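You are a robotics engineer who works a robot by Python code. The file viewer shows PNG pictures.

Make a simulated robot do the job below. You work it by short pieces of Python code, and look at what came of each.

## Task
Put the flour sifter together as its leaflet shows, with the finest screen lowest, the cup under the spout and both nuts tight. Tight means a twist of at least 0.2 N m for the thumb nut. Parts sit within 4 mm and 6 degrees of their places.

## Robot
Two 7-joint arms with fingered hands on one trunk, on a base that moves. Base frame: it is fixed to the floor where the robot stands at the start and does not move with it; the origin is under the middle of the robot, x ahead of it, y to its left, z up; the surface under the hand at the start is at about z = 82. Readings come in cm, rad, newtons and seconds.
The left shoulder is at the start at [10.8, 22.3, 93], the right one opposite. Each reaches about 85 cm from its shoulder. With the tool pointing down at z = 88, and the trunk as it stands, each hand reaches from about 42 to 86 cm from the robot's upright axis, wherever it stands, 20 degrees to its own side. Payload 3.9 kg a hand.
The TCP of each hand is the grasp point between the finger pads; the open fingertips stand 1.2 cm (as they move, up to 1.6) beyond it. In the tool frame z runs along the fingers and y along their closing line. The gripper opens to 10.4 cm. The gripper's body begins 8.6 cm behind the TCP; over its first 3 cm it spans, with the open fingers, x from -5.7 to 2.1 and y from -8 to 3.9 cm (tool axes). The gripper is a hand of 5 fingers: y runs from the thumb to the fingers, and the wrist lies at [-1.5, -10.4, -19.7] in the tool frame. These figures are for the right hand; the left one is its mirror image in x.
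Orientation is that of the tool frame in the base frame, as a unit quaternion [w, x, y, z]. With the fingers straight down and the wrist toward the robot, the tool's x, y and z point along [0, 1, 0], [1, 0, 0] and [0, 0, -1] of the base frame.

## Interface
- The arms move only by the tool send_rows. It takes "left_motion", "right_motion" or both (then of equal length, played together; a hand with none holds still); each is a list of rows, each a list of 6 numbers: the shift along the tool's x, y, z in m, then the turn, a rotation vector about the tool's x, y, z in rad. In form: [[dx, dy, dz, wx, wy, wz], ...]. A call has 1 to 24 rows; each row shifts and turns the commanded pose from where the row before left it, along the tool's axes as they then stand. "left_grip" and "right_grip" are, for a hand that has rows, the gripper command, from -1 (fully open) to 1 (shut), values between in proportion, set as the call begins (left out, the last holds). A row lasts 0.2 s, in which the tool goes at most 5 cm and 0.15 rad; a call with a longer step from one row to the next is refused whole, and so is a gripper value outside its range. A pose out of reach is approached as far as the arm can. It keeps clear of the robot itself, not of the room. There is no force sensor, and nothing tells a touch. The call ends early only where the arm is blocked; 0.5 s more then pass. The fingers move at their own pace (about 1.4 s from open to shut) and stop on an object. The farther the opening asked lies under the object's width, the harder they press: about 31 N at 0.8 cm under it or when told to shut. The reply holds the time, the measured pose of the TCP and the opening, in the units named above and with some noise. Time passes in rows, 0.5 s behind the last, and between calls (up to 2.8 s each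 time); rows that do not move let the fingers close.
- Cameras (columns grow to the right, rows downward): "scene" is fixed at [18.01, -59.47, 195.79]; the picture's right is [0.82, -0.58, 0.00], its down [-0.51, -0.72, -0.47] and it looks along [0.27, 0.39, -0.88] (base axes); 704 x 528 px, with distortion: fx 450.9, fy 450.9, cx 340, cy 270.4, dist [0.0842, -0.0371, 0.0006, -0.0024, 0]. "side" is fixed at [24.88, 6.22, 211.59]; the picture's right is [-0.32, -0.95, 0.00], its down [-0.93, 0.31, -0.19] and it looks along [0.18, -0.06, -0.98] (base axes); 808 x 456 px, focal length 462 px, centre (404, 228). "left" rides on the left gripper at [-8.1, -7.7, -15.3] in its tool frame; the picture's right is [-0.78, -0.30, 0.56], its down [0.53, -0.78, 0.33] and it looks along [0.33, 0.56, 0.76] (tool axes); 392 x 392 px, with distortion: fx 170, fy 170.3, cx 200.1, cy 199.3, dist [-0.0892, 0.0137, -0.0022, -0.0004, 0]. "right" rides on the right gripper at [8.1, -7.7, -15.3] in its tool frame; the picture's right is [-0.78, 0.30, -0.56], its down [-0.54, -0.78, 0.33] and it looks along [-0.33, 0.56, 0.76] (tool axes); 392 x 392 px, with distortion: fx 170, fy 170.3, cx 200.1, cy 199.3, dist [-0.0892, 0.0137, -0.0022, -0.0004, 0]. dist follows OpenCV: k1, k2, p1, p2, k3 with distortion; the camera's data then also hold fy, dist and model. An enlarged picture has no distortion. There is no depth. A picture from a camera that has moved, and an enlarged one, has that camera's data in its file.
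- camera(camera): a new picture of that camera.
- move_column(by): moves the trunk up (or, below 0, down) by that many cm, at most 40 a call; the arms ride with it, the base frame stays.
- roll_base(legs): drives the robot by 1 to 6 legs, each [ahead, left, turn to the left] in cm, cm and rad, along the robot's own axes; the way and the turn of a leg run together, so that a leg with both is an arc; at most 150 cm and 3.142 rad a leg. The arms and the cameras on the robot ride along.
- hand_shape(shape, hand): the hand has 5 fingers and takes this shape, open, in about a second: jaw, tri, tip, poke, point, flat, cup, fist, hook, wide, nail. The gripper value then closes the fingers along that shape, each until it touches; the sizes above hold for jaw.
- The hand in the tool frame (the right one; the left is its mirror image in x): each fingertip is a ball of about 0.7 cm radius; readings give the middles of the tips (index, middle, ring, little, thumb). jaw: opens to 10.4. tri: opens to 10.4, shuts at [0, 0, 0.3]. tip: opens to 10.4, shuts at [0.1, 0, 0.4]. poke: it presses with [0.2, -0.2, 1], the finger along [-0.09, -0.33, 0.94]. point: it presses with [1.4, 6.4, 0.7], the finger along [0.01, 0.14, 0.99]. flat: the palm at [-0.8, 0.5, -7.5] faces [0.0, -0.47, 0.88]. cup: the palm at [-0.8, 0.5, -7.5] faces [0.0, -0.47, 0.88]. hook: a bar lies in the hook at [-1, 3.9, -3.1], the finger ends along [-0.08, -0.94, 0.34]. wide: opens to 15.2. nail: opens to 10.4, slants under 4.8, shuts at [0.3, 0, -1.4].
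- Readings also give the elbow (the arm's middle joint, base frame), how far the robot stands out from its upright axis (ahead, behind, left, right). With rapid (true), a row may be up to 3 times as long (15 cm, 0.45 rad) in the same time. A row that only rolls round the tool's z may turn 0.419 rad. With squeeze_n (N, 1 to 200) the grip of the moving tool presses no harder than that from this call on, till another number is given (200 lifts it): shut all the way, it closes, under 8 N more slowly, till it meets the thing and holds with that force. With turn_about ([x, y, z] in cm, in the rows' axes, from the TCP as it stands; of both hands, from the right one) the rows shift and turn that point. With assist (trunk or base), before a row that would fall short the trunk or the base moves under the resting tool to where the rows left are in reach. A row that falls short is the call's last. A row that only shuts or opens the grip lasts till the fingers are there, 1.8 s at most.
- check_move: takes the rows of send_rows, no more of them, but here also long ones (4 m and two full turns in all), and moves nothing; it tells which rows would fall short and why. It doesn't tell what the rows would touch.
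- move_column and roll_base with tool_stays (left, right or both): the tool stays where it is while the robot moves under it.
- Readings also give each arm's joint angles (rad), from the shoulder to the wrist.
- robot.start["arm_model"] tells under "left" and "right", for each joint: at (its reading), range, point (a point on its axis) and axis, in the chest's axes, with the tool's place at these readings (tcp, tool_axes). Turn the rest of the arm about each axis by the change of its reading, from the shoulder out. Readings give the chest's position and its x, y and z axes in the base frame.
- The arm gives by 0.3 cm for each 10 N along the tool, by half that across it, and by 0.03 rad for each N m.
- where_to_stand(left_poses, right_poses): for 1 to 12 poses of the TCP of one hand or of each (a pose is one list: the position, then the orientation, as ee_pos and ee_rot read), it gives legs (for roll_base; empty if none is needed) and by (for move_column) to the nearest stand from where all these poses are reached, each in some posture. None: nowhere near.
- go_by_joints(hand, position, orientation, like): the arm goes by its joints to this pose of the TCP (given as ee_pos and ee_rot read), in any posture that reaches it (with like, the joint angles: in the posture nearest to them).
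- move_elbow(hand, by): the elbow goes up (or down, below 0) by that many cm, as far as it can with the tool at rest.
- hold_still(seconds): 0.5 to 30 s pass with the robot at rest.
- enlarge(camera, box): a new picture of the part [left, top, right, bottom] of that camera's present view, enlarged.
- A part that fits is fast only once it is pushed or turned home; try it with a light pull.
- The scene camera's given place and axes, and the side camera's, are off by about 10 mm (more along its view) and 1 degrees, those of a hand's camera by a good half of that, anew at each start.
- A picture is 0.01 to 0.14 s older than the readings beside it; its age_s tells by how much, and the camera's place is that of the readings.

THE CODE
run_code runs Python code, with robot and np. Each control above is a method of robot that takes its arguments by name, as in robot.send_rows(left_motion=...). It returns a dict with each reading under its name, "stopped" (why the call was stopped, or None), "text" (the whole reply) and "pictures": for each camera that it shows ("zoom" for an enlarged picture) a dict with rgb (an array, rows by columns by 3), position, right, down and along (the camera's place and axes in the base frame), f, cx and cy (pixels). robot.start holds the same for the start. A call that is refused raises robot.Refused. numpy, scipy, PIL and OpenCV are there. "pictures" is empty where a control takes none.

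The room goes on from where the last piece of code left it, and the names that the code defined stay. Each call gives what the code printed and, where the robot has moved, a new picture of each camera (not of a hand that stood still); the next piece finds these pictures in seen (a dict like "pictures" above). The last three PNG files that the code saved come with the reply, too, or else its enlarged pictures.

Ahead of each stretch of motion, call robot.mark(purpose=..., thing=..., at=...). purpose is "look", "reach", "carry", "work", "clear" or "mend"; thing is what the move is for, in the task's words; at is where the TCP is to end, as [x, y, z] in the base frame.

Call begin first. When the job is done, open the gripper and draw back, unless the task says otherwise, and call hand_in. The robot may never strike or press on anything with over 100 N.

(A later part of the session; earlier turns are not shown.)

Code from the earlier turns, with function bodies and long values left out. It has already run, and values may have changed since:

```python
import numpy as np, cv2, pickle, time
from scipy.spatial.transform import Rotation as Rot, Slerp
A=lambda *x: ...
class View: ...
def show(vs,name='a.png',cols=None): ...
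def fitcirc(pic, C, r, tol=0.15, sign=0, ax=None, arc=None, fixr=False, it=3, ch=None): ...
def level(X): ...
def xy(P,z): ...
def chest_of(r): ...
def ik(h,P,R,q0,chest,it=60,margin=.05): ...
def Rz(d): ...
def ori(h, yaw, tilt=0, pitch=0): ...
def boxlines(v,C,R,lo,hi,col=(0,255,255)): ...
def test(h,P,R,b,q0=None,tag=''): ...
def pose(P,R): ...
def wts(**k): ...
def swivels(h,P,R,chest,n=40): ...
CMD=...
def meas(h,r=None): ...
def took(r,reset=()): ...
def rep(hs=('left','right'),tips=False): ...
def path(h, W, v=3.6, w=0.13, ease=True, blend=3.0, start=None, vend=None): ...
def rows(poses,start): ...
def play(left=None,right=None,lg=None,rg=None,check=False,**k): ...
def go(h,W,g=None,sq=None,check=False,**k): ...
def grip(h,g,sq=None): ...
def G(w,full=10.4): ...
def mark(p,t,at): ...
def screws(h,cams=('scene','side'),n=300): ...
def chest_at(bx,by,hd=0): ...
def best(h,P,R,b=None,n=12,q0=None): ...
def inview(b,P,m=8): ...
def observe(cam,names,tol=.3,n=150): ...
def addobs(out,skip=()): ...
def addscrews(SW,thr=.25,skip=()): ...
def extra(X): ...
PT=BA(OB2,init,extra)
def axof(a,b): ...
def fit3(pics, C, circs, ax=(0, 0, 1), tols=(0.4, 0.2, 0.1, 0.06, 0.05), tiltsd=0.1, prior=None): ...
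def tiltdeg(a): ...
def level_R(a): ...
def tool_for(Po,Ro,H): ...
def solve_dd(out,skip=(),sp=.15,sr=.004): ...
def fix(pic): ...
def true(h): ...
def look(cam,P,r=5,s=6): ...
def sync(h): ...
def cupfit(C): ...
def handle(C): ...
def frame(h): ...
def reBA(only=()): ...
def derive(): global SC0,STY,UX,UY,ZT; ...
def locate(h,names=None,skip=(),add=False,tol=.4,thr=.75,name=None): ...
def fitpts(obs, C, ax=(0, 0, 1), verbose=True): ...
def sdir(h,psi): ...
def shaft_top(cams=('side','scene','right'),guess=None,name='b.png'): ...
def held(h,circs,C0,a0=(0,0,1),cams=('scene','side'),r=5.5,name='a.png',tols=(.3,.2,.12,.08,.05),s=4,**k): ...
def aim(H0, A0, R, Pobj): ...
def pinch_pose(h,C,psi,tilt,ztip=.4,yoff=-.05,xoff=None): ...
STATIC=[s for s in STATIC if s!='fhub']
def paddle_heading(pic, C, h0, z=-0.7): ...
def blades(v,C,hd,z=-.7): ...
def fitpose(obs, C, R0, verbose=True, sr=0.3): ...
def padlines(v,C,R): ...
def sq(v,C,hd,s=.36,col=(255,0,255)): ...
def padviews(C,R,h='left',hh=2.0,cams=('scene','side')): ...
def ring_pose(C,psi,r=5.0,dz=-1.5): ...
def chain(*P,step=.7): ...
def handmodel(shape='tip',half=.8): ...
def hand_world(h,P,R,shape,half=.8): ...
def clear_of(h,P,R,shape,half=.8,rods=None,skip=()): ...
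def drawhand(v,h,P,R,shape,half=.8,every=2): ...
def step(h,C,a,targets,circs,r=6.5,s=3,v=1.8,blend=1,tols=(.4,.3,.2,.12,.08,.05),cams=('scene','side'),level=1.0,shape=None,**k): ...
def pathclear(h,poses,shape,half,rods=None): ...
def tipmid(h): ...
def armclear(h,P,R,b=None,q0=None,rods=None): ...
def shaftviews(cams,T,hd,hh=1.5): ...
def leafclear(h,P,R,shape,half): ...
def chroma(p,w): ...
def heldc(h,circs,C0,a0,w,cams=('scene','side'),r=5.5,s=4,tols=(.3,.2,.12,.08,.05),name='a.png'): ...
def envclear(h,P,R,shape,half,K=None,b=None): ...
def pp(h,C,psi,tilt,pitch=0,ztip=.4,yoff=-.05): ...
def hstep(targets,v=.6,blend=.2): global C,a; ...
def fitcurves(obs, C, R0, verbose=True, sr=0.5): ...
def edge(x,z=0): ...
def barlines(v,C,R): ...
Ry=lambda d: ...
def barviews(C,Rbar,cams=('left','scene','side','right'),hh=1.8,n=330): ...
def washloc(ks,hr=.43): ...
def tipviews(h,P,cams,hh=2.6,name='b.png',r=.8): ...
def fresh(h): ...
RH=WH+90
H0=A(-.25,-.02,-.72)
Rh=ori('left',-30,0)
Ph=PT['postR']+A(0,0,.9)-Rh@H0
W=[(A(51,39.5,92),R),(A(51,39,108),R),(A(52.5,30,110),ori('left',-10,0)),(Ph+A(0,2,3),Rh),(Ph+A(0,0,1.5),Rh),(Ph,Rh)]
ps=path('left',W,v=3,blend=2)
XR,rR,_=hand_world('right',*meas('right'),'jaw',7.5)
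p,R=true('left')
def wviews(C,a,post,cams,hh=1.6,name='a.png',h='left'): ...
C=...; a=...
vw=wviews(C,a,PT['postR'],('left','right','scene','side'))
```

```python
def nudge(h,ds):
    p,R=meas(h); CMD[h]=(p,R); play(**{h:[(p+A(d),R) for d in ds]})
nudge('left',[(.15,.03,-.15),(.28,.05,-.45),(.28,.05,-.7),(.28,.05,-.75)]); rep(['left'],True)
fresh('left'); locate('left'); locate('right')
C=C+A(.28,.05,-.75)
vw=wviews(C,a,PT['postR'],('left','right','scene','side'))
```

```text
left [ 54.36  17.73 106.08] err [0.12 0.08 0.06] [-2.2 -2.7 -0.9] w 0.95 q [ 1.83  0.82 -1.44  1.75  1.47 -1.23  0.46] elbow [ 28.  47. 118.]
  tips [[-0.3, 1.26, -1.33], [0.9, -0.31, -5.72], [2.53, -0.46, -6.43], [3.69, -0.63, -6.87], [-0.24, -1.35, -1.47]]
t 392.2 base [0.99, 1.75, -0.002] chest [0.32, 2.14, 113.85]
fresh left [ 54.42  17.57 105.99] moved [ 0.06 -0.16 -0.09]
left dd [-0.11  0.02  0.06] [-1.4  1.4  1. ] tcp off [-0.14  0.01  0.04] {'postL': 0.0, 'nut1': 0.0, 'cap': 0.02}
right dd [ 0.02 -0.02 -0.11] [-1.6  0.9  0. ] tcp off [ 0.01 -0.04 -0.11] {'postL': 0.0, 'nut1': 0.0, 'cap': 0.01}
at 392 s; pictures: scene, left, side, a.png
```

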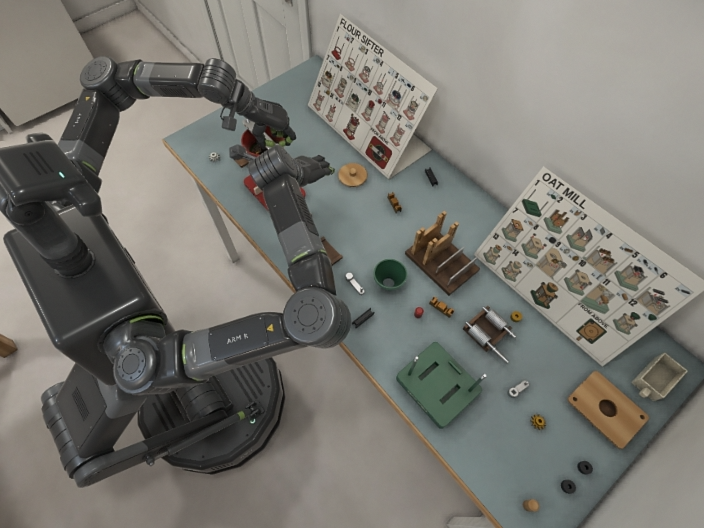

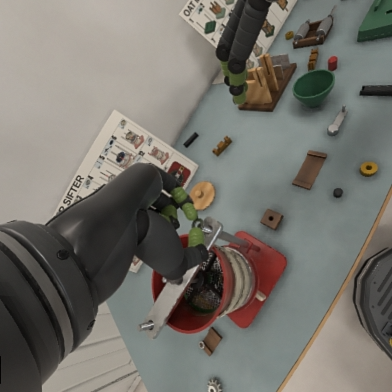

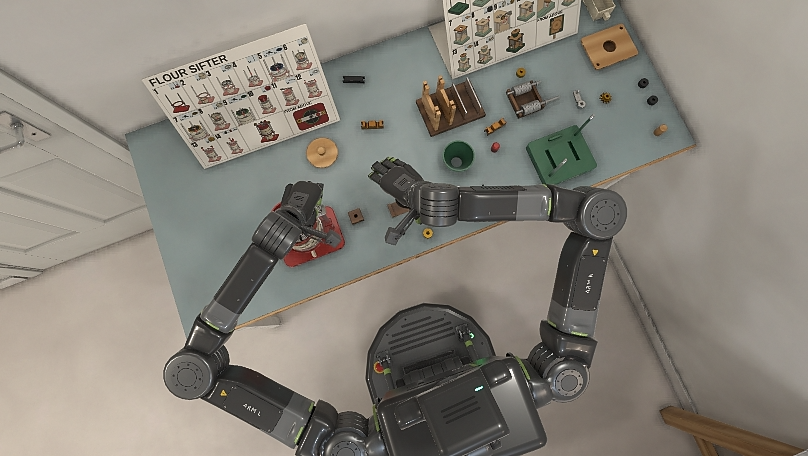

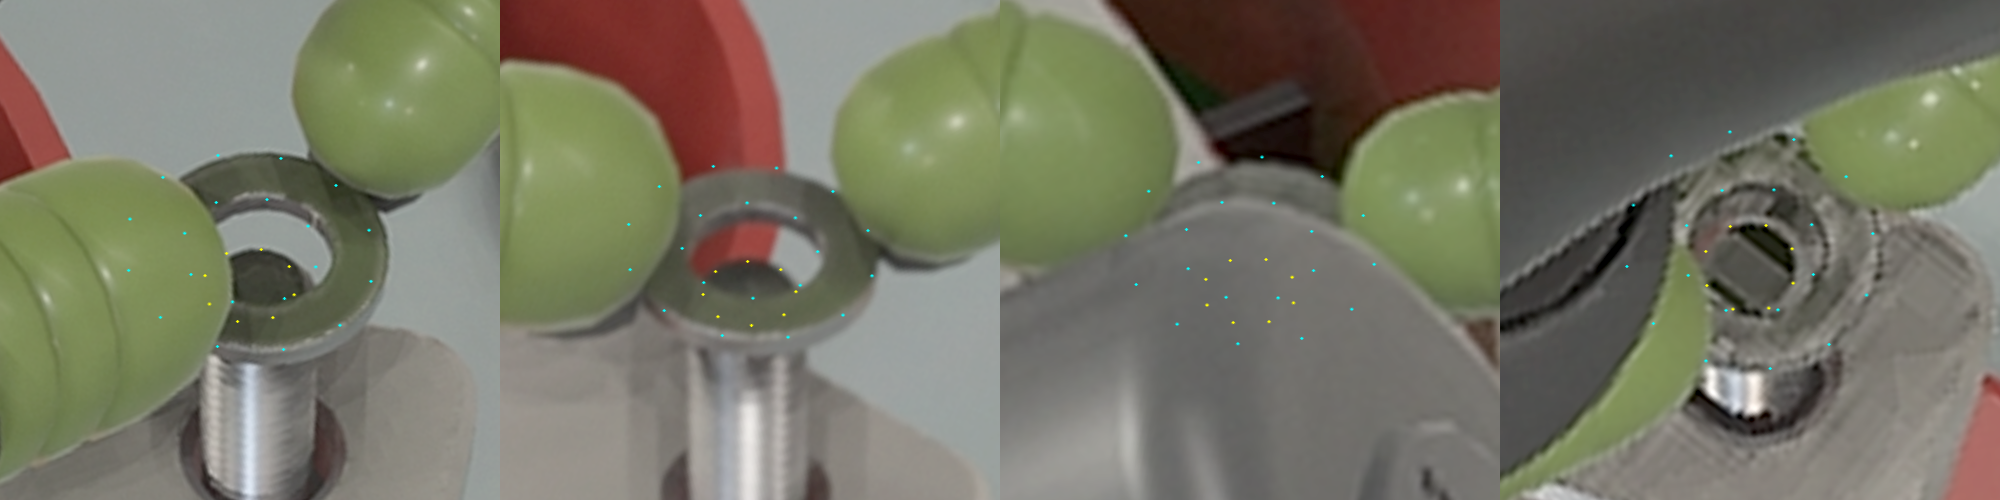

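```python
nudge('left',[(-.03,.02,z) for z in(-.15,-.35,-.6,-.9,-1.3,-1.7,-1.9)]); rep(['left'],True)
fresh('left'); locate('left'); locate('right')
C=xy(PT['postR'],104.85)
vw=wviews(C,a,PT['postR'],('left','right','side'),2.2)
```

```text
left [ 54.24  17.69 104.01] err [-0.15  0.1  -0.08] [-4.7 -2.7  0.2] w 0.97 q [ 1.8   0.83 -1.45  1.78  1.44 -1.19  0.47] elbow [ 27.  47. 117.]
  tips [[-0.34, 1.21, -1.25], [0.9, -0.31, -5.72], [2.53, -0.46, -6.43], [3.69, -0.63, -6.87], [-0.48, -1.4, -1.5]]
t 394.0 base [0.99, 1.75, -0.002] chest [0.33, 2.15, 113.85]
fresh left [ 54.36  17.73 103.92] moved [ 0.12  0.04 -0.09]
left dd [-0.07  0.04  0.12] [-2.2  1.2 -1.8] tcp off [-0.08 -0.02  0.1 ] {'postL': 0.01, 'postR': 0.01, 'nut1': 0.0, 'cap': 0.01}
right dd [-0.01 -0.09 -0.15] [-0.  -0.   0.2] tcp off [-0.01 -0.09 -0.15] {'postL': 0.0, 'postR': 0.01, 'nut1': 0.01, 'cap': 0.01}
at 394 s; pictures: scene, left, side, a.png
```

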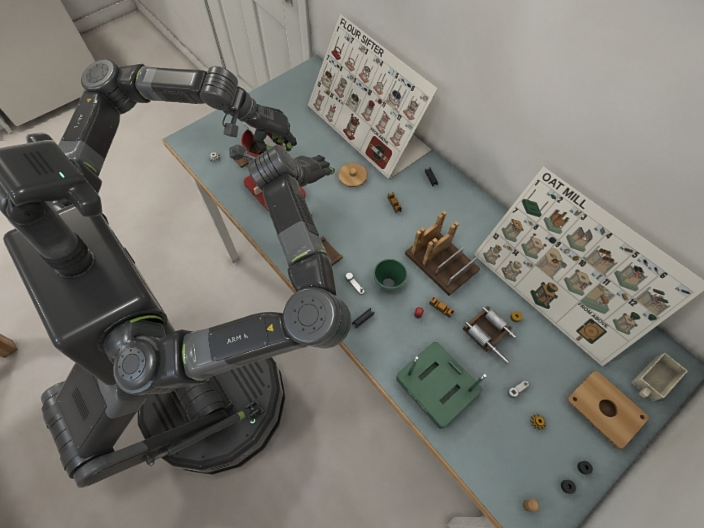

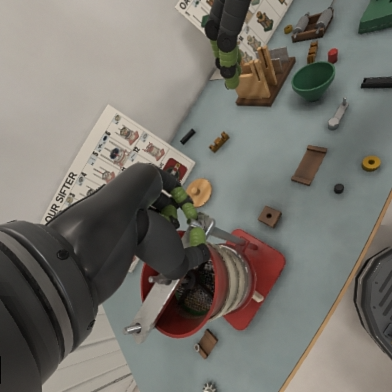

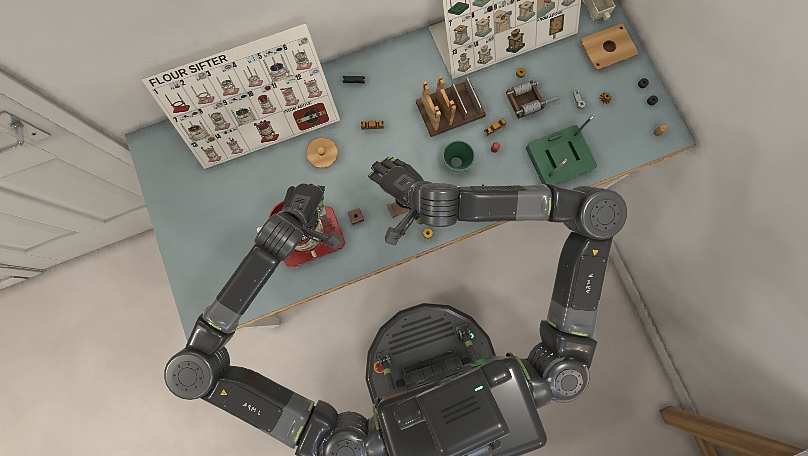

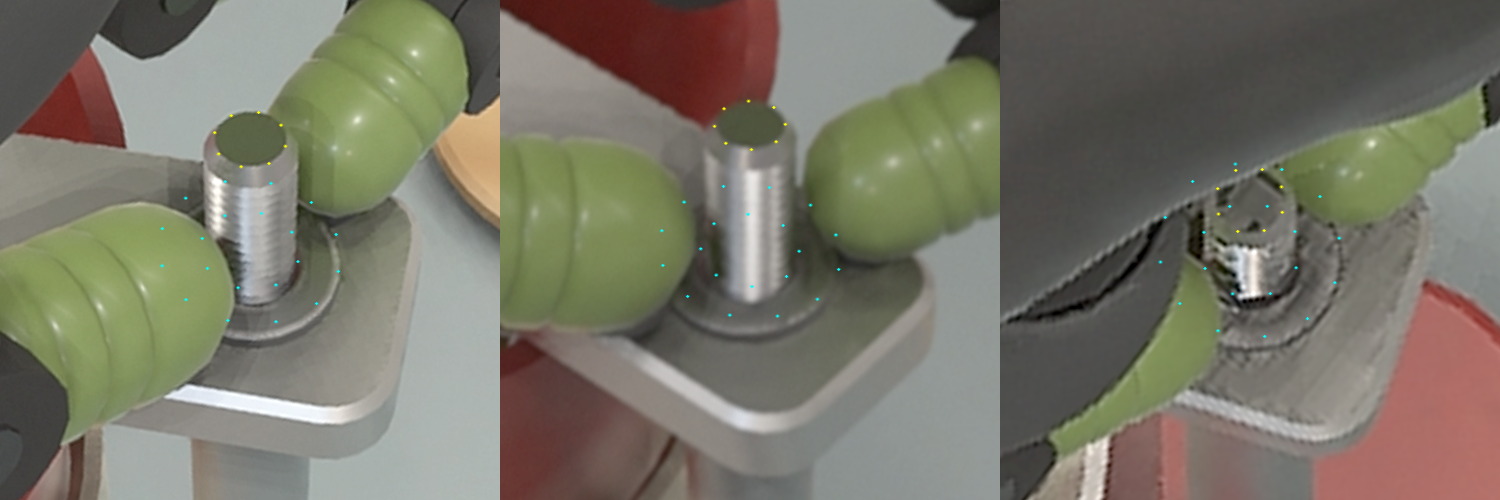

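```python
PT['washL0']=PT['washL'].copy()
G0=PT['washL0']+Rz(RH)@A(1.2,.2,0)
pcs=[look(c,G0,3,6) for c in('right','left','side','scene')]
vs=[View(p_,G0,2.5,450,'top',1.4).circ(G0,.8,dots=12) for p_ in pcs]
for v in vs: v.line(PT['washL0']+A([[x,y,-.16] for x,y in((1.55,.5),(1.55,-.5),(-1.55,-.5),(-1.55,.5))])@Rz(RH).T,(255,0,255),True)
show(vs,'a.png')
try:
    c,r,rms,inl=fitcirc(pcs[0],G0,.8,.25); print(c,r,inl,(c-PT['washL0'])@Rz(RH))
except Exception as e: print(e)
```

```text
[52.212 42.682 82.933] 0.7969207030495794 0.65 [1.182 0.074 0.   ]
at 394 s; pictures: a.png
```

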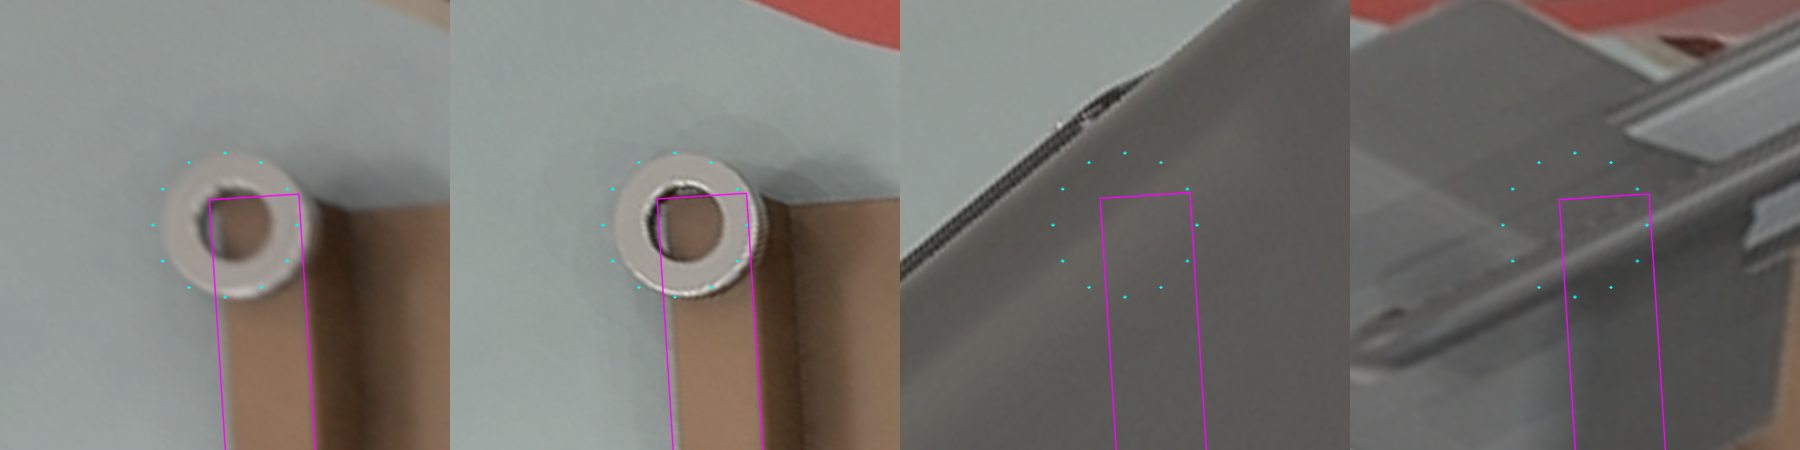

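```python
PT['washL']=A(52.215,42.69,82.933)
p,R=meas('left'); CMD['left']=(p,R)
Rn=ori('left',RH,0,3); HW=A(-.3,-.03,-.78)
Pn=PT['washL']+A(-.05,0,0)-Rn@HW; print(Pn)
W=[(p+A(0,0,3),R),(p+A(-.3,2,5.5),R),(A(52.5,33,109.5),ori('left',-5,0,2)),(A(52.2,42,104),Rn),(Pn+A(0,0,8),Rn),(Pn+A(0,0,1.2),Rn)]
print(go('left',W,check=True,blend=2))
ps=path('left',W,blend=2)
print([min(x[0] for x in clear_of('left',w[0]+A(0,0,1.5),w[1],'tip',1.6).values()) for w in ps])
mark('clear','first washer',W[1][0])
grip('left',G(1.9))
mark('reach','second washer',Pn)
play(left=ps,lg=G(1.4)); rep(['left'],True)
fresh('left'); washloc(['washL'])
locate('right',['nut1','cap','postR','postL'])
p,R=true('left'); print('to go',Pn-p)
vt=tipviews('left',PT['washL'],('left','right'),2.6)
vw=wviews(xy(PT['postR'],104.58),A(0,0,1),PT['postR'],('right','side'))
```

```text
[52.217 42.994 82.156]
every row is in reach
left fingertips at the last pose, as now bent (base frame): [[53.4, 42.6, 84.9], [51.6, 43.8, 89.2], [51.2, 45.4, 89.8], [51.0, 46.6, 90.3], [50.8, 42.5, 84.9]]
[0.3, 1.8, 3.5, 2.9, 3.5, 3.6, 3.5, 4.7, 7.4, 9.3, 8.4, 8.3, 8.0, 7.3, 7.3, 7.3, 7.3]
left [52.29 42.93 83.53] err [ 0.07 -0.06  0.17] [-1.4 -4.3 -5.7] w 1.49 q [ 1.39  1.31 -1.64  1.78  0.92 -0.73  0.84] elbow [ 14.  55. 111.]
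  tips [[-0.36, 1.45, -1.36], [0.86, -0.34, -4.85], [2.47, -0.66, -5.65], [3.58, -0.87, -6.31], [-0.33, -1.47, -1.51]]
t 399.2 base [0.99, 1.75, -0.002] chest [0.09, 2.2, 114.47]
fresh left [52.3  42.82 83.47] moved [ 0.01 -0.11 -0.06]
washL [ 0.135 -0.04   0.   ] 0.43354063603293636 0.725
left dd [-0.1   0.04 -0.02] [0.3 1.1 0.7] tcp off [-0.12  0.05 -0.03] {'washL': 0.0}
right dd [ 0.01 -0.05 -0.14] [-0.9  0.5  0.2] tcp off [-0.   -0.06 -0.14] {'nut1': 0.0, 'cap': 0.01, 'postR': 0.01}
to go [ 0.039  0.118 -1.286]
tips rel [[1.36, -0.09, 1.94], [-1.56, -0.23, 1.94]]
at 399 s; pictures: scene, left, side, b.png, a.png
```

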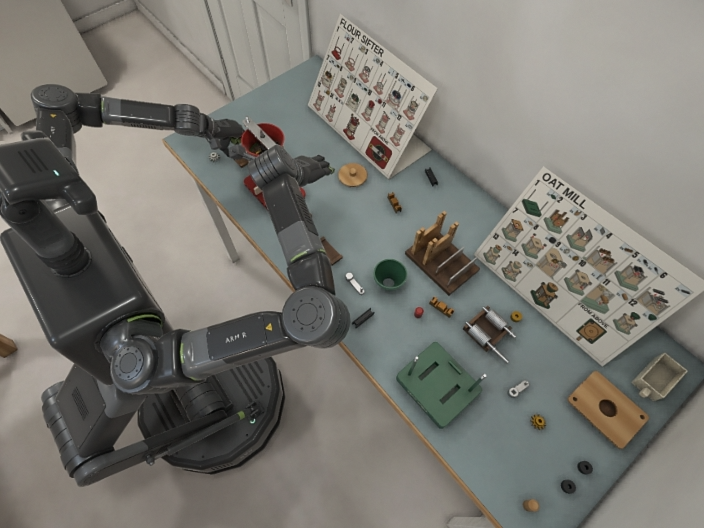

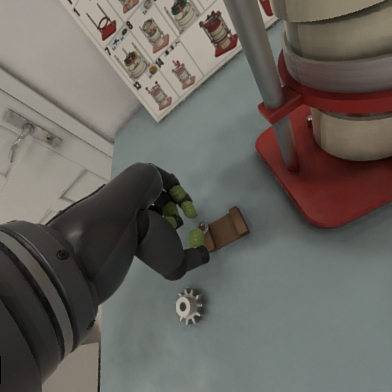

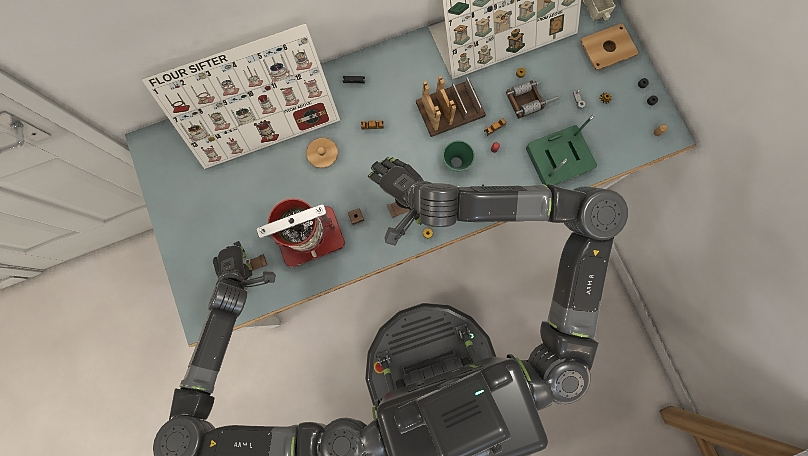

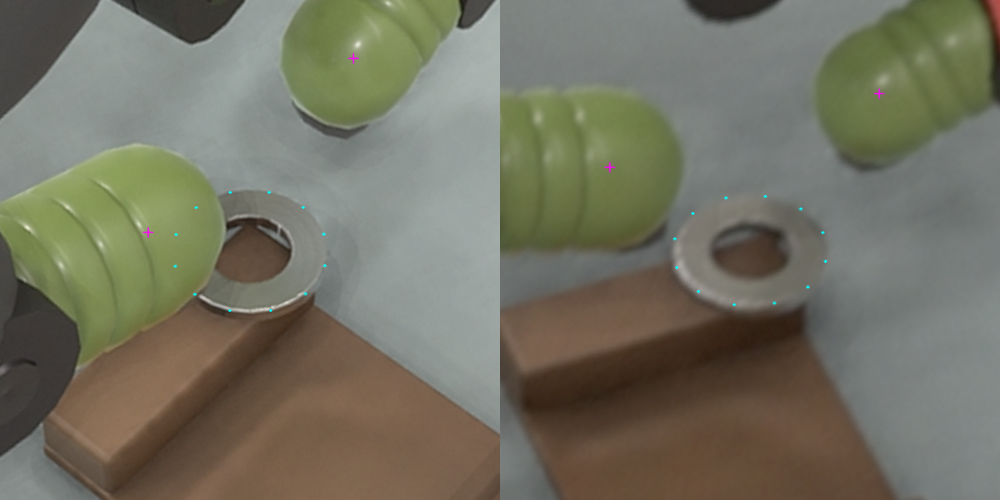

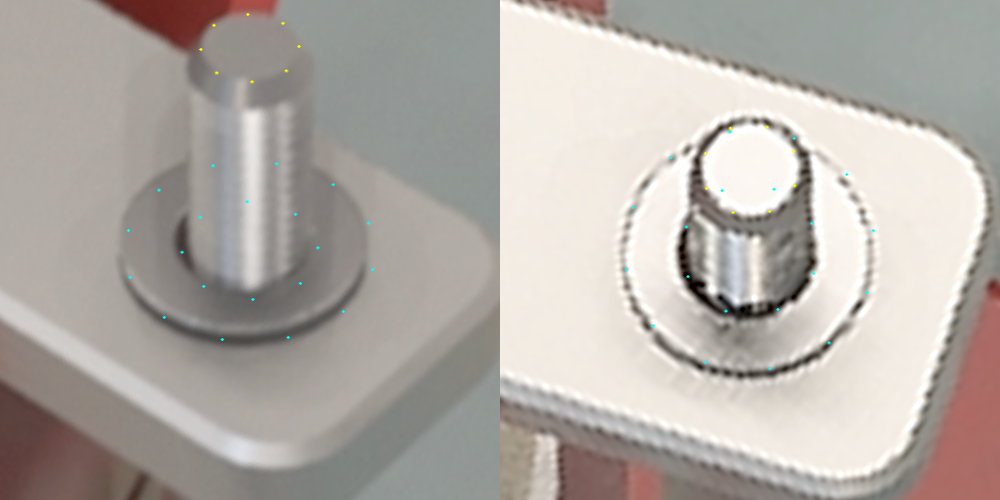

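```python
p,R=meas('left'); CMD['left']=(p,R)
R2=R@Rot.from_euler('x',2,degrees=True).as_matrix(); print('pitch check',(R2@A(0,1,0))[2],(R@A(0,1,0))[2])
m=A(-.33,0,-1.43); p2=p+R@m-R2@m+A(.09,.15,0)
ps=path('left',[(p2+A(0,0,-.5),R2),(p2+A(0,0,-1.43),R2)],v=.4,blend=.1)
play(left=ps); rep(['left'],True)
fresh('left'); locate('right',['nut1','cap','postR','postL'])
vt=tipviews('left',PT['washL'],('left','right'),2.2)
```

```text
pitch check 0.01936713209908354 0.05424826912538315
left [52.36 43.09 82.22] err [0.02 0.12 0.18] [-1.  -1.8  1.3] w 1.5 q [ 1.37  1.28 -1.64  1.74  0.95 -0.73  0.82] elbow [ 15.  55. 111.]
  tips [[-0.36, 1.45, -1.36], [0.86, -0.34, -4.85], [2.47, -0.66, -5.65], [3.58, -0.87, -6.31], [-0.23, -1.48, -1.62]]
t 400.9 base [0.99, 1.75, 0.0] chest [0.04, 2.17, 114.47]
fresh left [52.28 42.94 81.92] moved [-0.08 -0.15 -0.3 ]
right dd [ 0.02 -0.05 -0.15] [-0.8  0.3  0.2] tcp off [ 0.02 -0.06 -0.15] {'nut1': 0.01, 'cap': 0.01, 'postR': 0.0}
tips rel [[1.5, -0.02, 0.38], [-1.44, -0.06, 0.58]]
at 401 s; pictures: scene, left, side, b.png
```

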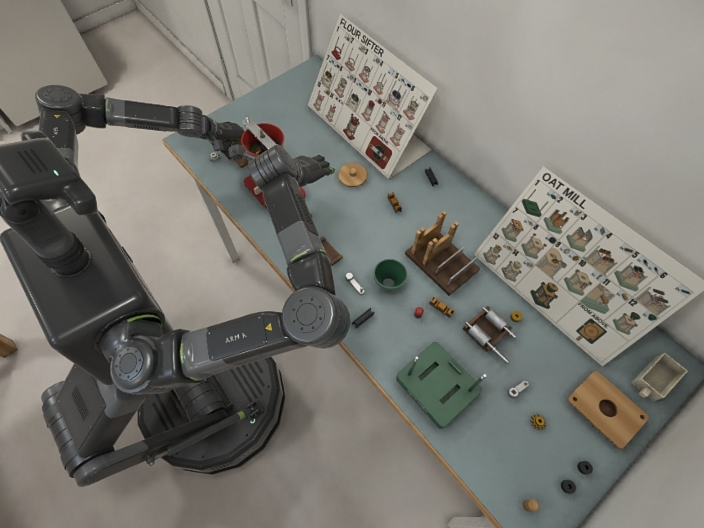

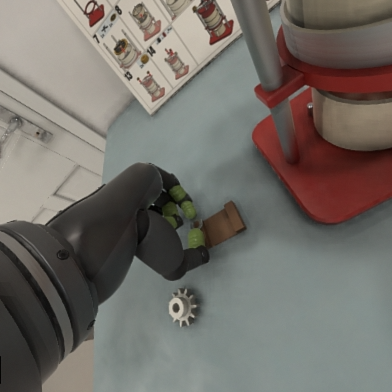

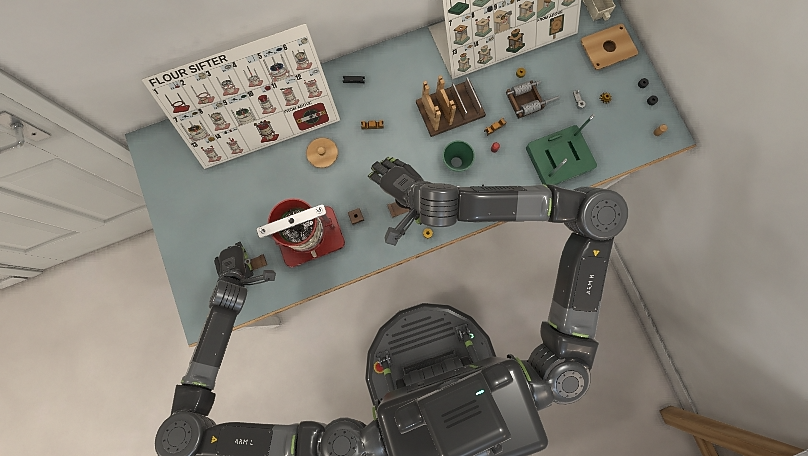

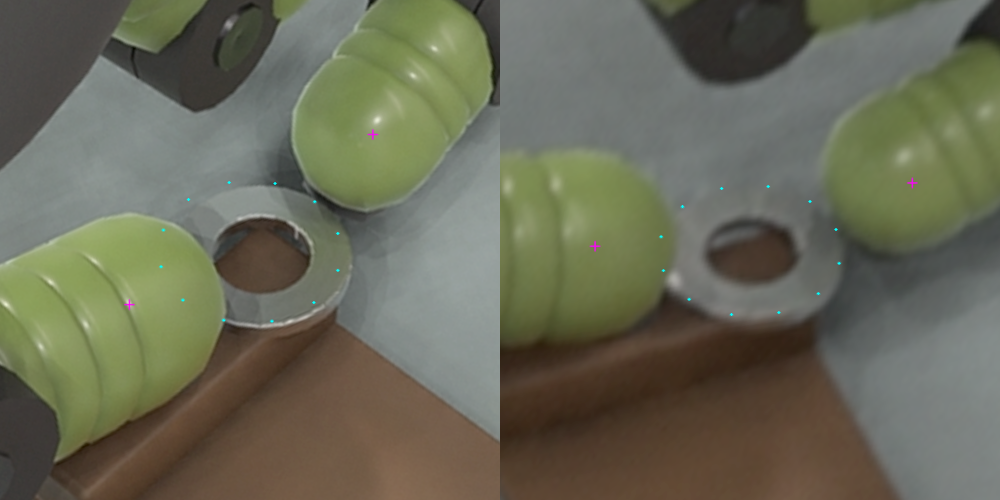

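```python
nudge('left',[(0,0,.1)])
grip('left',1,5); rep(['left'],True)
fresh('left'); locate('right',['nut1','cap','postR','postL'])
vt=tipviews('left',PT['washL'],('left','right'),2.2)
```

```text
left [52.34 43.12 82.22] err [0.06 0.18 0.2 ] [-0.9 -2.1  0.9] w 0.21 q [ 1.37  1.29 -1.64  1.74  0.95 -0.73  0.81] elbow [ 15.  55. 111.]
  tips [[-0.33, 0.75, -1.23], [0.86, -0.34, -4.85], [2.47, -0.66, -5.65], [3.58, -0.87, -6.31], [-0.19, -0.94, -1.52]]
t 402.3 base [0.99, 1.75, -0.002] chest [0.14, 2.19, 114.47]
fresh left [52.44 43.11 82.08] moved [ 0.1  -0.01 -0.14]
right dd [ 0.02 -0.06 -0.14] [-0.8  0.3  0. ] tcp off [ 0.02 -0.07 -0.14] {'nut1': 0.0, 'cap': 0.01, 'postR': 0.02}
tips rel [[0.97, 0.14, 0.39], [-0.74, 0.18, 0.65]]
at 402 s; pictures: scene, left, side, b.png
```

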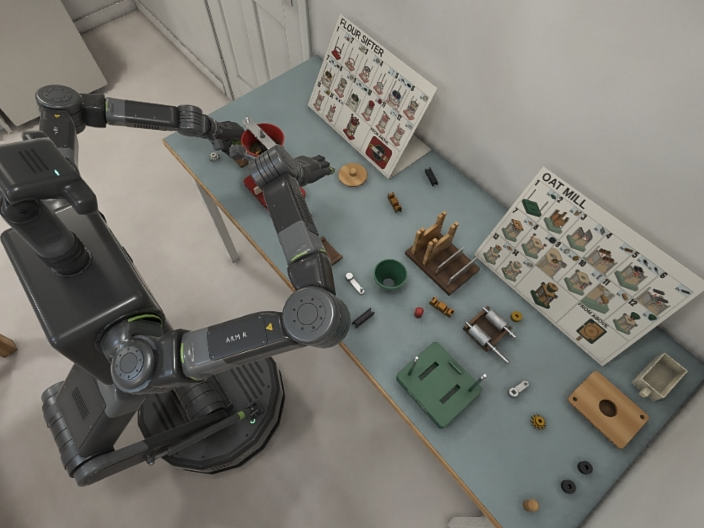

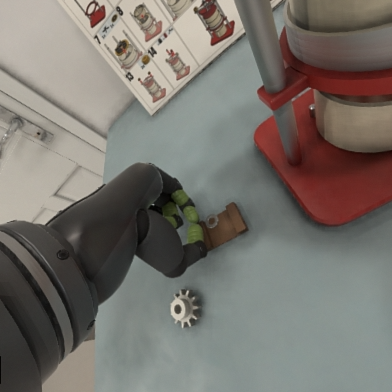

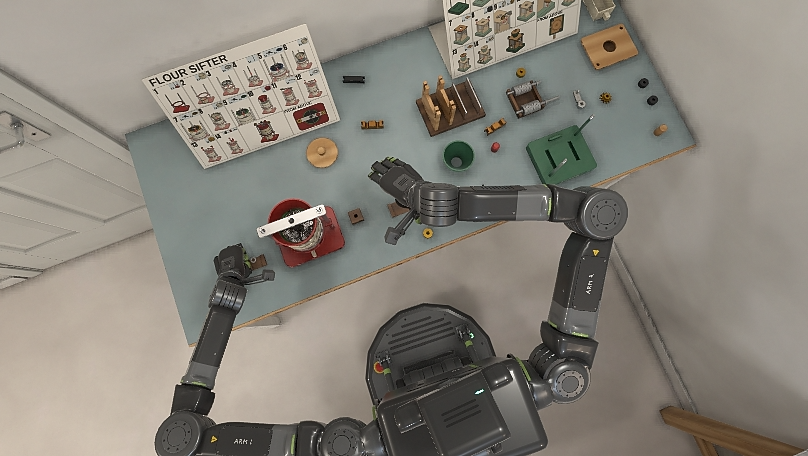

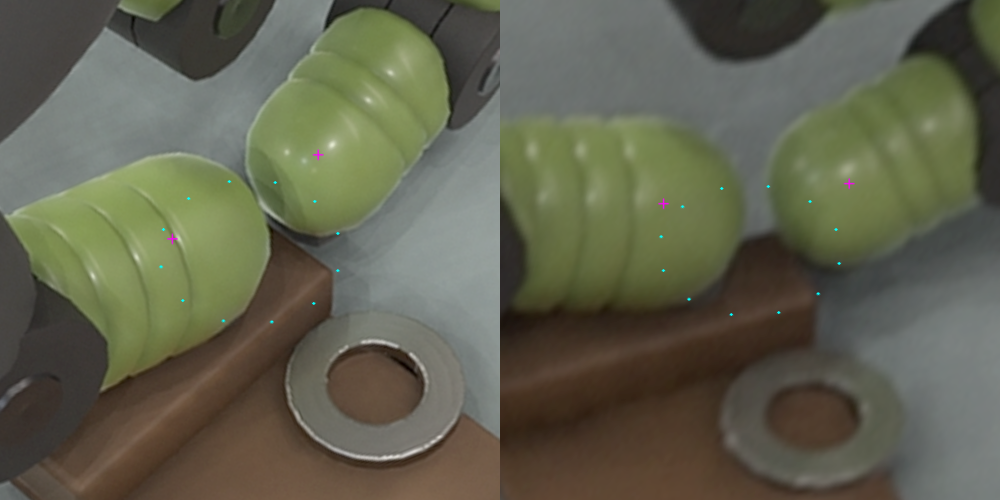

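```python
locate('right',['nut1','cap','postR','postL'])
G0=A(52.3,41.1,82.24)
pcs=[look(c,G0,4,6) for c in('side','right','scene')]
c,r,rms,inl=fitcirc(pcs[0],G0,.8,.35); print('side',c,r,inl)
c2,r,rms,inl=fitcirc(pcs[1],c,.8,.2); print('right',c2,r,inl)
vs=[View(p_,A(51.5,40.7,82.08),3.5,600,'top',1.5).circ(c,.8,dots=12).grid(1) for p_ in pcs[:2]]
show(vs,'a.png')
```

```text
right dd [ 0.02 -0.06 -0.14] [-0.9  0.3  0.1] tcp off [ 0.02 -0.07 -0.14] {'nut1': 0.0, 'cap': 0.01, 'postR': 0.02}
side [52.296 41.296 82.24 ] 0.7849267536698964 0.9583333333333334
right [52.311 41.229 82.24 ] 0.8060867707845139 0.9
at 402 s; pictures: a.png
```

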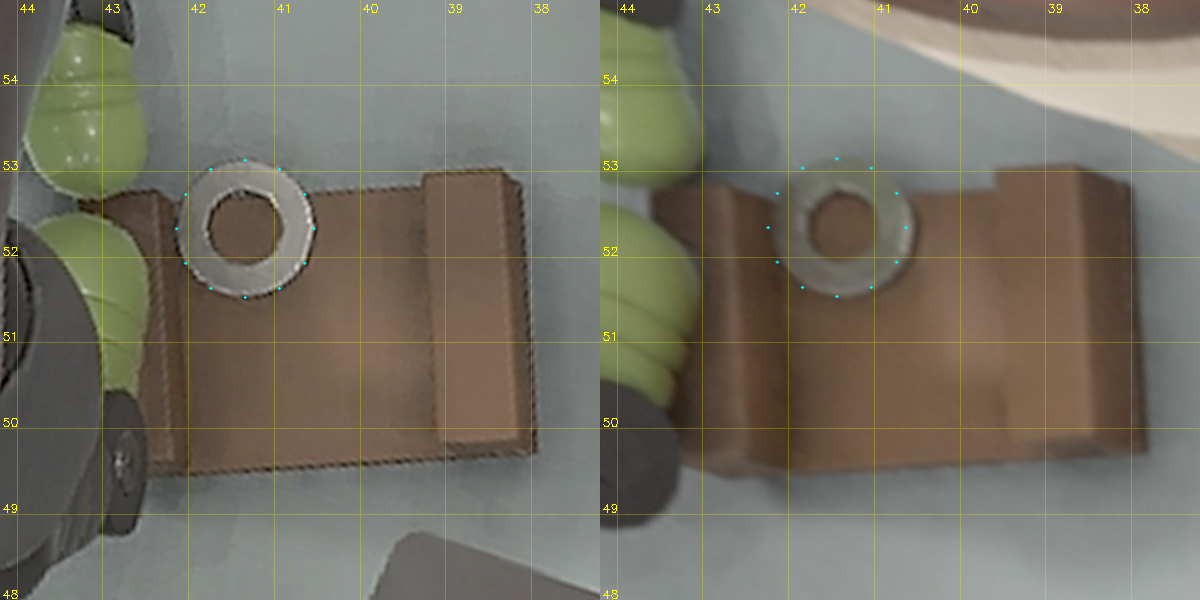

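```python
PT['washL']=A(52.30,41.28,82.24)
p,R=meas('left'); CMD['left']=(p,R)
Rn=ori('left',12,0,3); m=A(-.33,-.02,-1.43)
Mt=PT['washL']+Rz(12)@A(0,-.08,0)+A(0,0,.74)
Pn=Mt-Rn@m
mark('mend','second washer',Pn)
ps=path('left',[(p+A(0,0,1.0),R),(Pn+A(0,0,1.5),Rn)],v=.6,w=.06,blend=.4)
play(left=ps,lg=G(1.75)); rep(['left'],True)
fresh('left'); washloc(['washL'])
locate('right',['nut1','cap','postR','postL'])
p,R=true('left'); print('to go',Pn-p)
vt=tipviews('left',PT['washL'],('left','right','side'),2.6)
```

```text
left [52.14 41.52 83.11] err [-0.2  -0.02  0.06] [-7.2  1.8  3. ] w 1.85 q [ 1.4   1.26 -1.66  1.83  0.77 -0.87  1.12] elbow [ 16.  55. 111.]
  tips [[-0.28, 1.59, -1.27], [0.86, -0.34, -4.85], [2.47, -0.66, -5.65], [3.58, -0.87, -6.31], [-0.16, -1.67, -1.49]]
t 404.2 base [0.99, 1.75, -0.002] chest [0.1, 2.18, 114.46]
fresh left [52.33 41.3  82.9 ] moved [ 0.19 -0.22 -0.21]
washL [ 0.135 -0.254  0.   ] 0.4278762182634229 0.975
left dd [-0.12  0.19  0.03] [1.7 1.  1.3] tcp off [-0.15  0.23  0.04] {'washL': 0.0}
right dd [ 0.02 -0.05 -0.14] [-0.7  0.5  0.2] tcp off [ 0.01 -0.06 -0.14] {'nut1': 0.01, 'cap': 0.01, 'postR': 0.02}
to go [ 0.158  0.014 -1.384]
tips rel [[1.43, 0.3, 2.04], [-1.78, -0.27, 2.11]]
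at 404 s; pictures: scene, left, side, b.png
```

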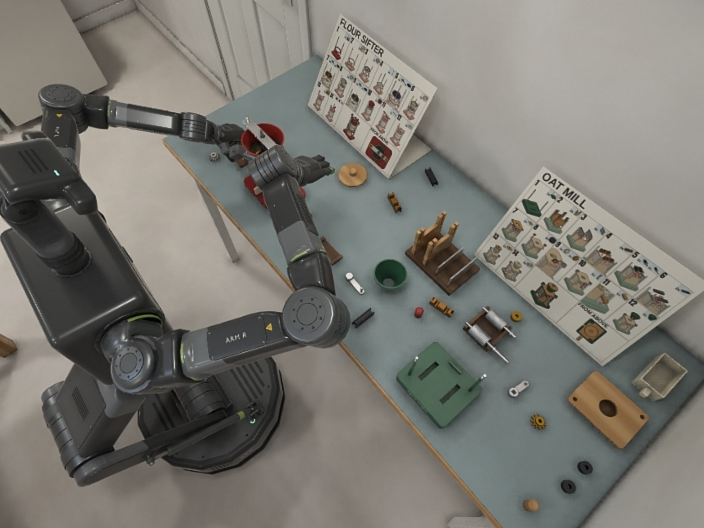

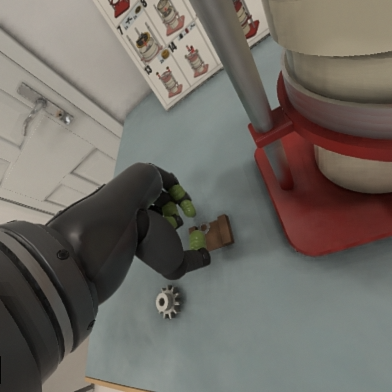

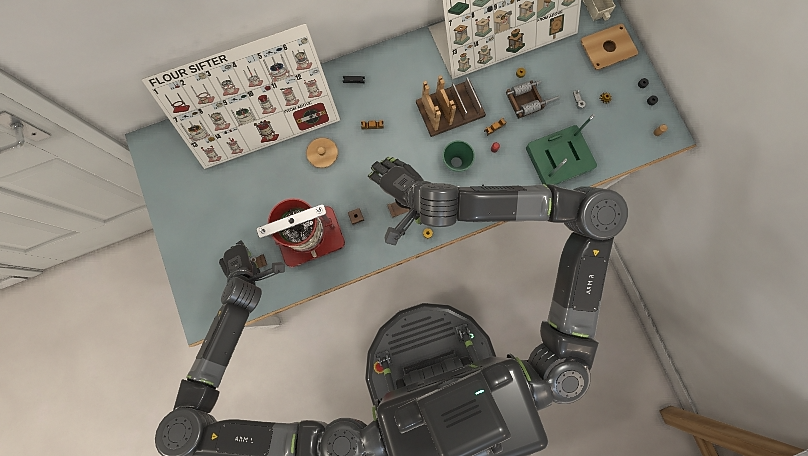

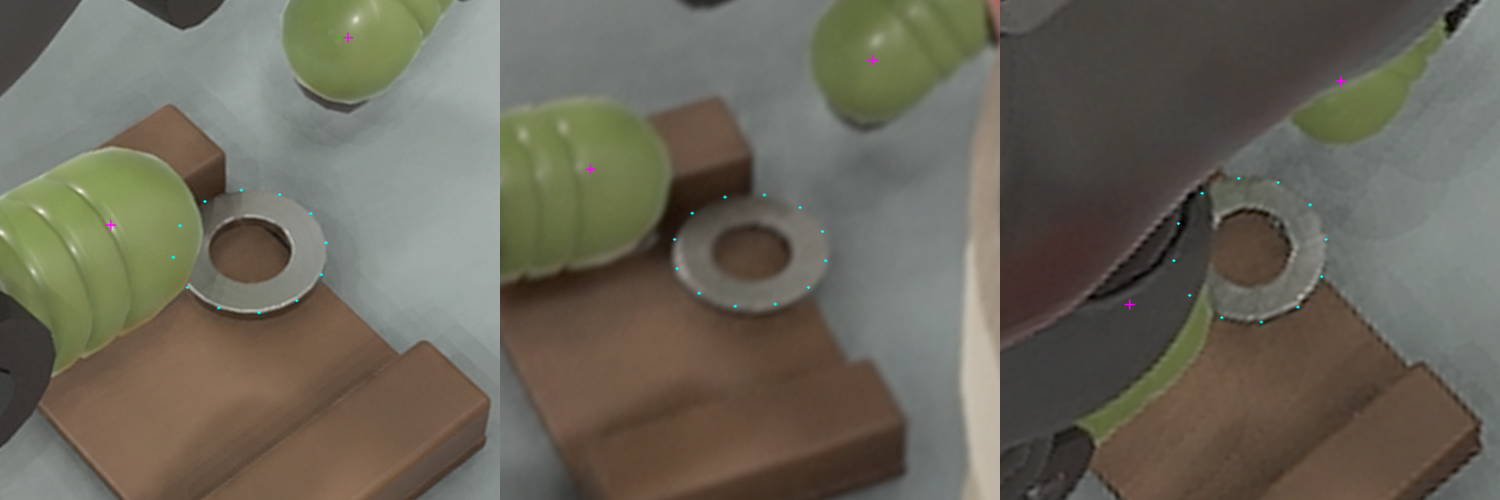

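```python
p,R=meas('left'); CMD['left']=(p,R)
R2=R@Rot.from_euler('x',-1.2,degrees=True).as_matrix()
mt=A(-.16,-1.67,-1.49); p2=p+R@mt-R2@mt+A(.17,-.02,0)
play(left=path('left',[(p2+A(0,0,-.5),R2),(p2+A(0,0,-1.36),R2)],v=.4,blend=.1)); rep(['left'],True)
fresh('left')
try: washloc(['washL'])
except Exception as e: print(e)
locate('right',['nut1','cap','postR','postL'])
vt=tipviews('left',PT['washL'],('left','right','side'),2.2)
```

```text
left [52.43 41.42 81.71] err [-0.1   0.13  0.14] [ 0.7 -4.3 -0.7] w 1.85 q [ 1.35  1.25 -1.66  1.82  0.7  -0.84  1.18] elbow [ 16.  55. 110.]
  tips [[-0.28, 1.59, -1.27], [0.86, -0.34, -4.85], [2.47, -0.66, -5.65], [3.58, -0.87, -6.31], [-0.16, -1.67, -1.49]]
t 405.7 base [0.99, 1.75, -0.002] chest [0.09, 2.18, 114.46]
fresh left [52.38 41.29 81.6 ] moved [-0.05 -0.13 -0.11]
washL [ 0.042 -0.216  0.   ] 0.4294836639217766 1.0
left dd [-0.06  0.15  0.05] [1.5 0.3 0.9] tcp off [-0.07  0.18  0.06] {'washL': 0.0}
right dd [ 0.01 -0.05 -0.13] [-0.7  0.6  0.3] tcp off [ 0.01 -0.06 -0.14] {'nut1': 0.01, 'cap': 0.01, 'postR': 0.02}
tips rel [[1.53, 0.23, 0.81], [-1.69, -0.34, 0.79]]
at 406 s; pictures: scene, left, side, b.png
```

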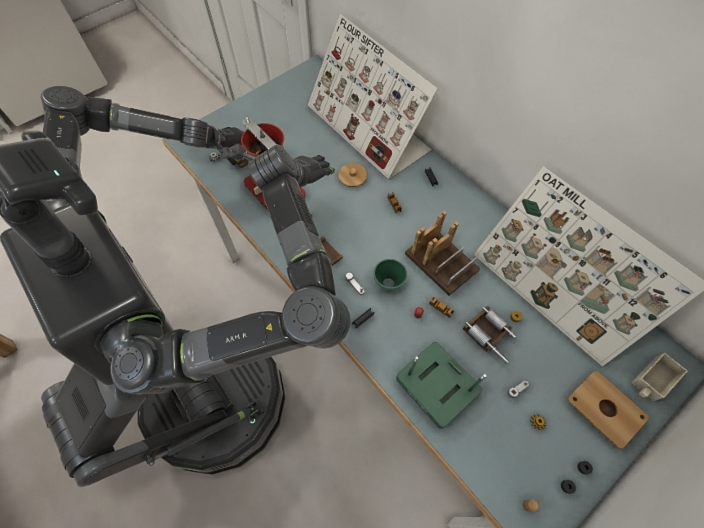

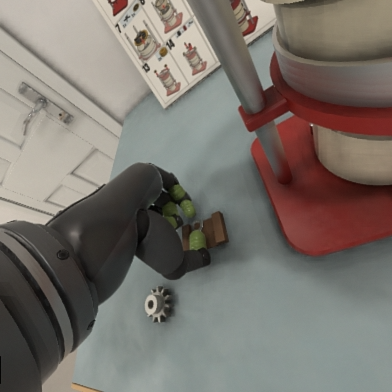

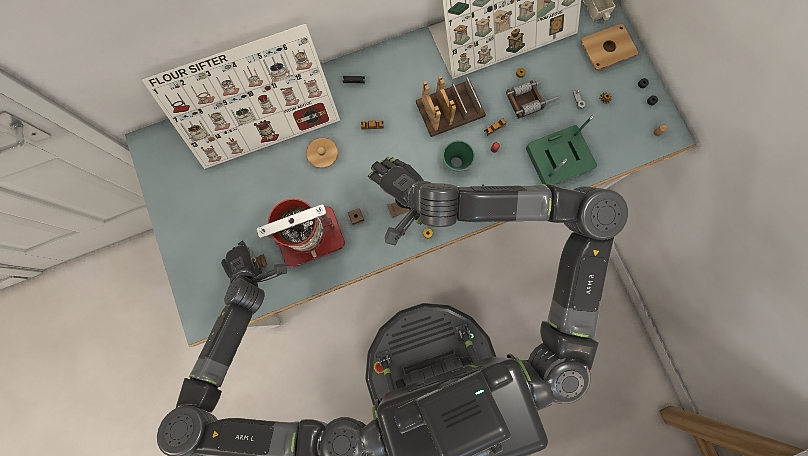

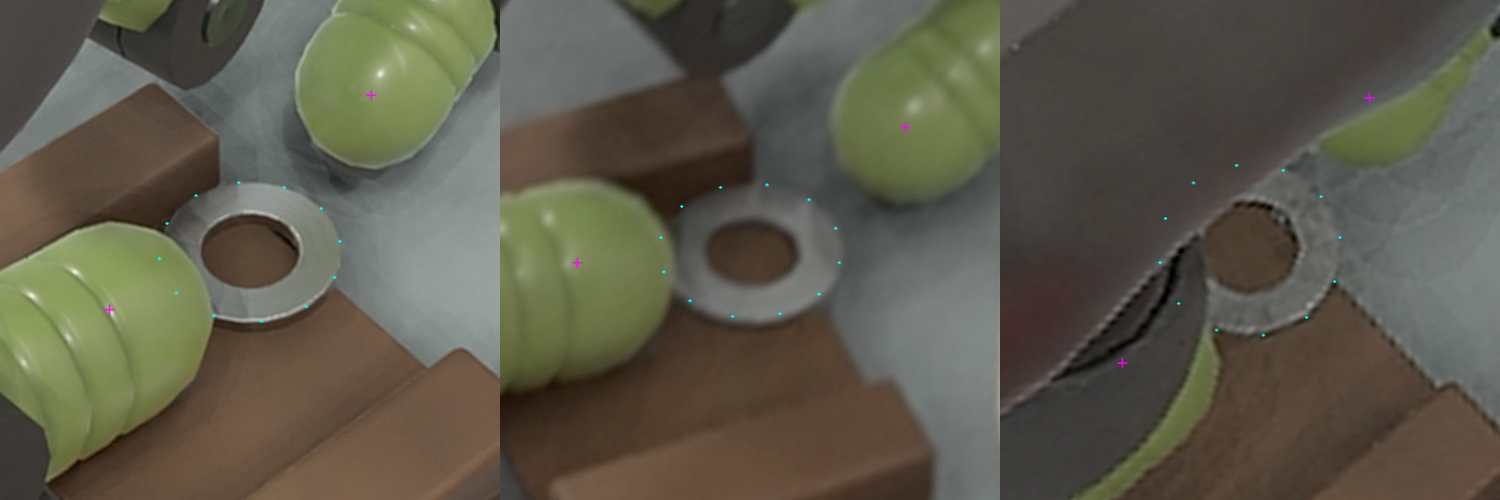

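```python
u=-Rz(12)@A(1,0,0)
nudge('left',[A(0,0,-.1),A(0,0,-.11)+u*.05]+[A(0,0,-.11)+u*s for s in(.25,.5,.75,1.0,1.12)]); rep(['left'],True)
fresh('left'); locate('right',['nut1','cap','postR','postL'])
vt=tipviews('left',PT['washL']+u*.9,('left','right','side'),2.2)
```

```text
left [51.34 41.39 81.66] err [0.05 0.33 0.17] [ 2.8 -2.6 -0.5] w 1.85 q [ 1.34  1.28 -1.66  1.86  0.67 -0.85  1.21] elbow [ 15.  55. 111.]
  tips [[-0.28, 1.59, -1.27], [0.86, -0.34, -4.85], [2.47, -0.66, -5.65], [3.58, -0.87, -6.31], [-0.16, -1.67, -1.49]]
t 407.3 base [0.99, 1.75, -0.002] chest [0.09, 2.18, 114.46]
fresh left [51.33 41.19 81.6 ] moved [-0.01 -0.2  -0.06]
right dd [ 0.02 -0.06 -0.14] [-0.8  0.5  0.3] tcp off [ 0.01 -0.07 -0.14] {'nut1': 0.01, 'cap': 0.01, 'postR': 0.02}
tips rel [[1.43, 0.14, 0.74], [-1.79, -0.43, 0.72]]
at 407 s; pictures: scene, left, side, b.png
```

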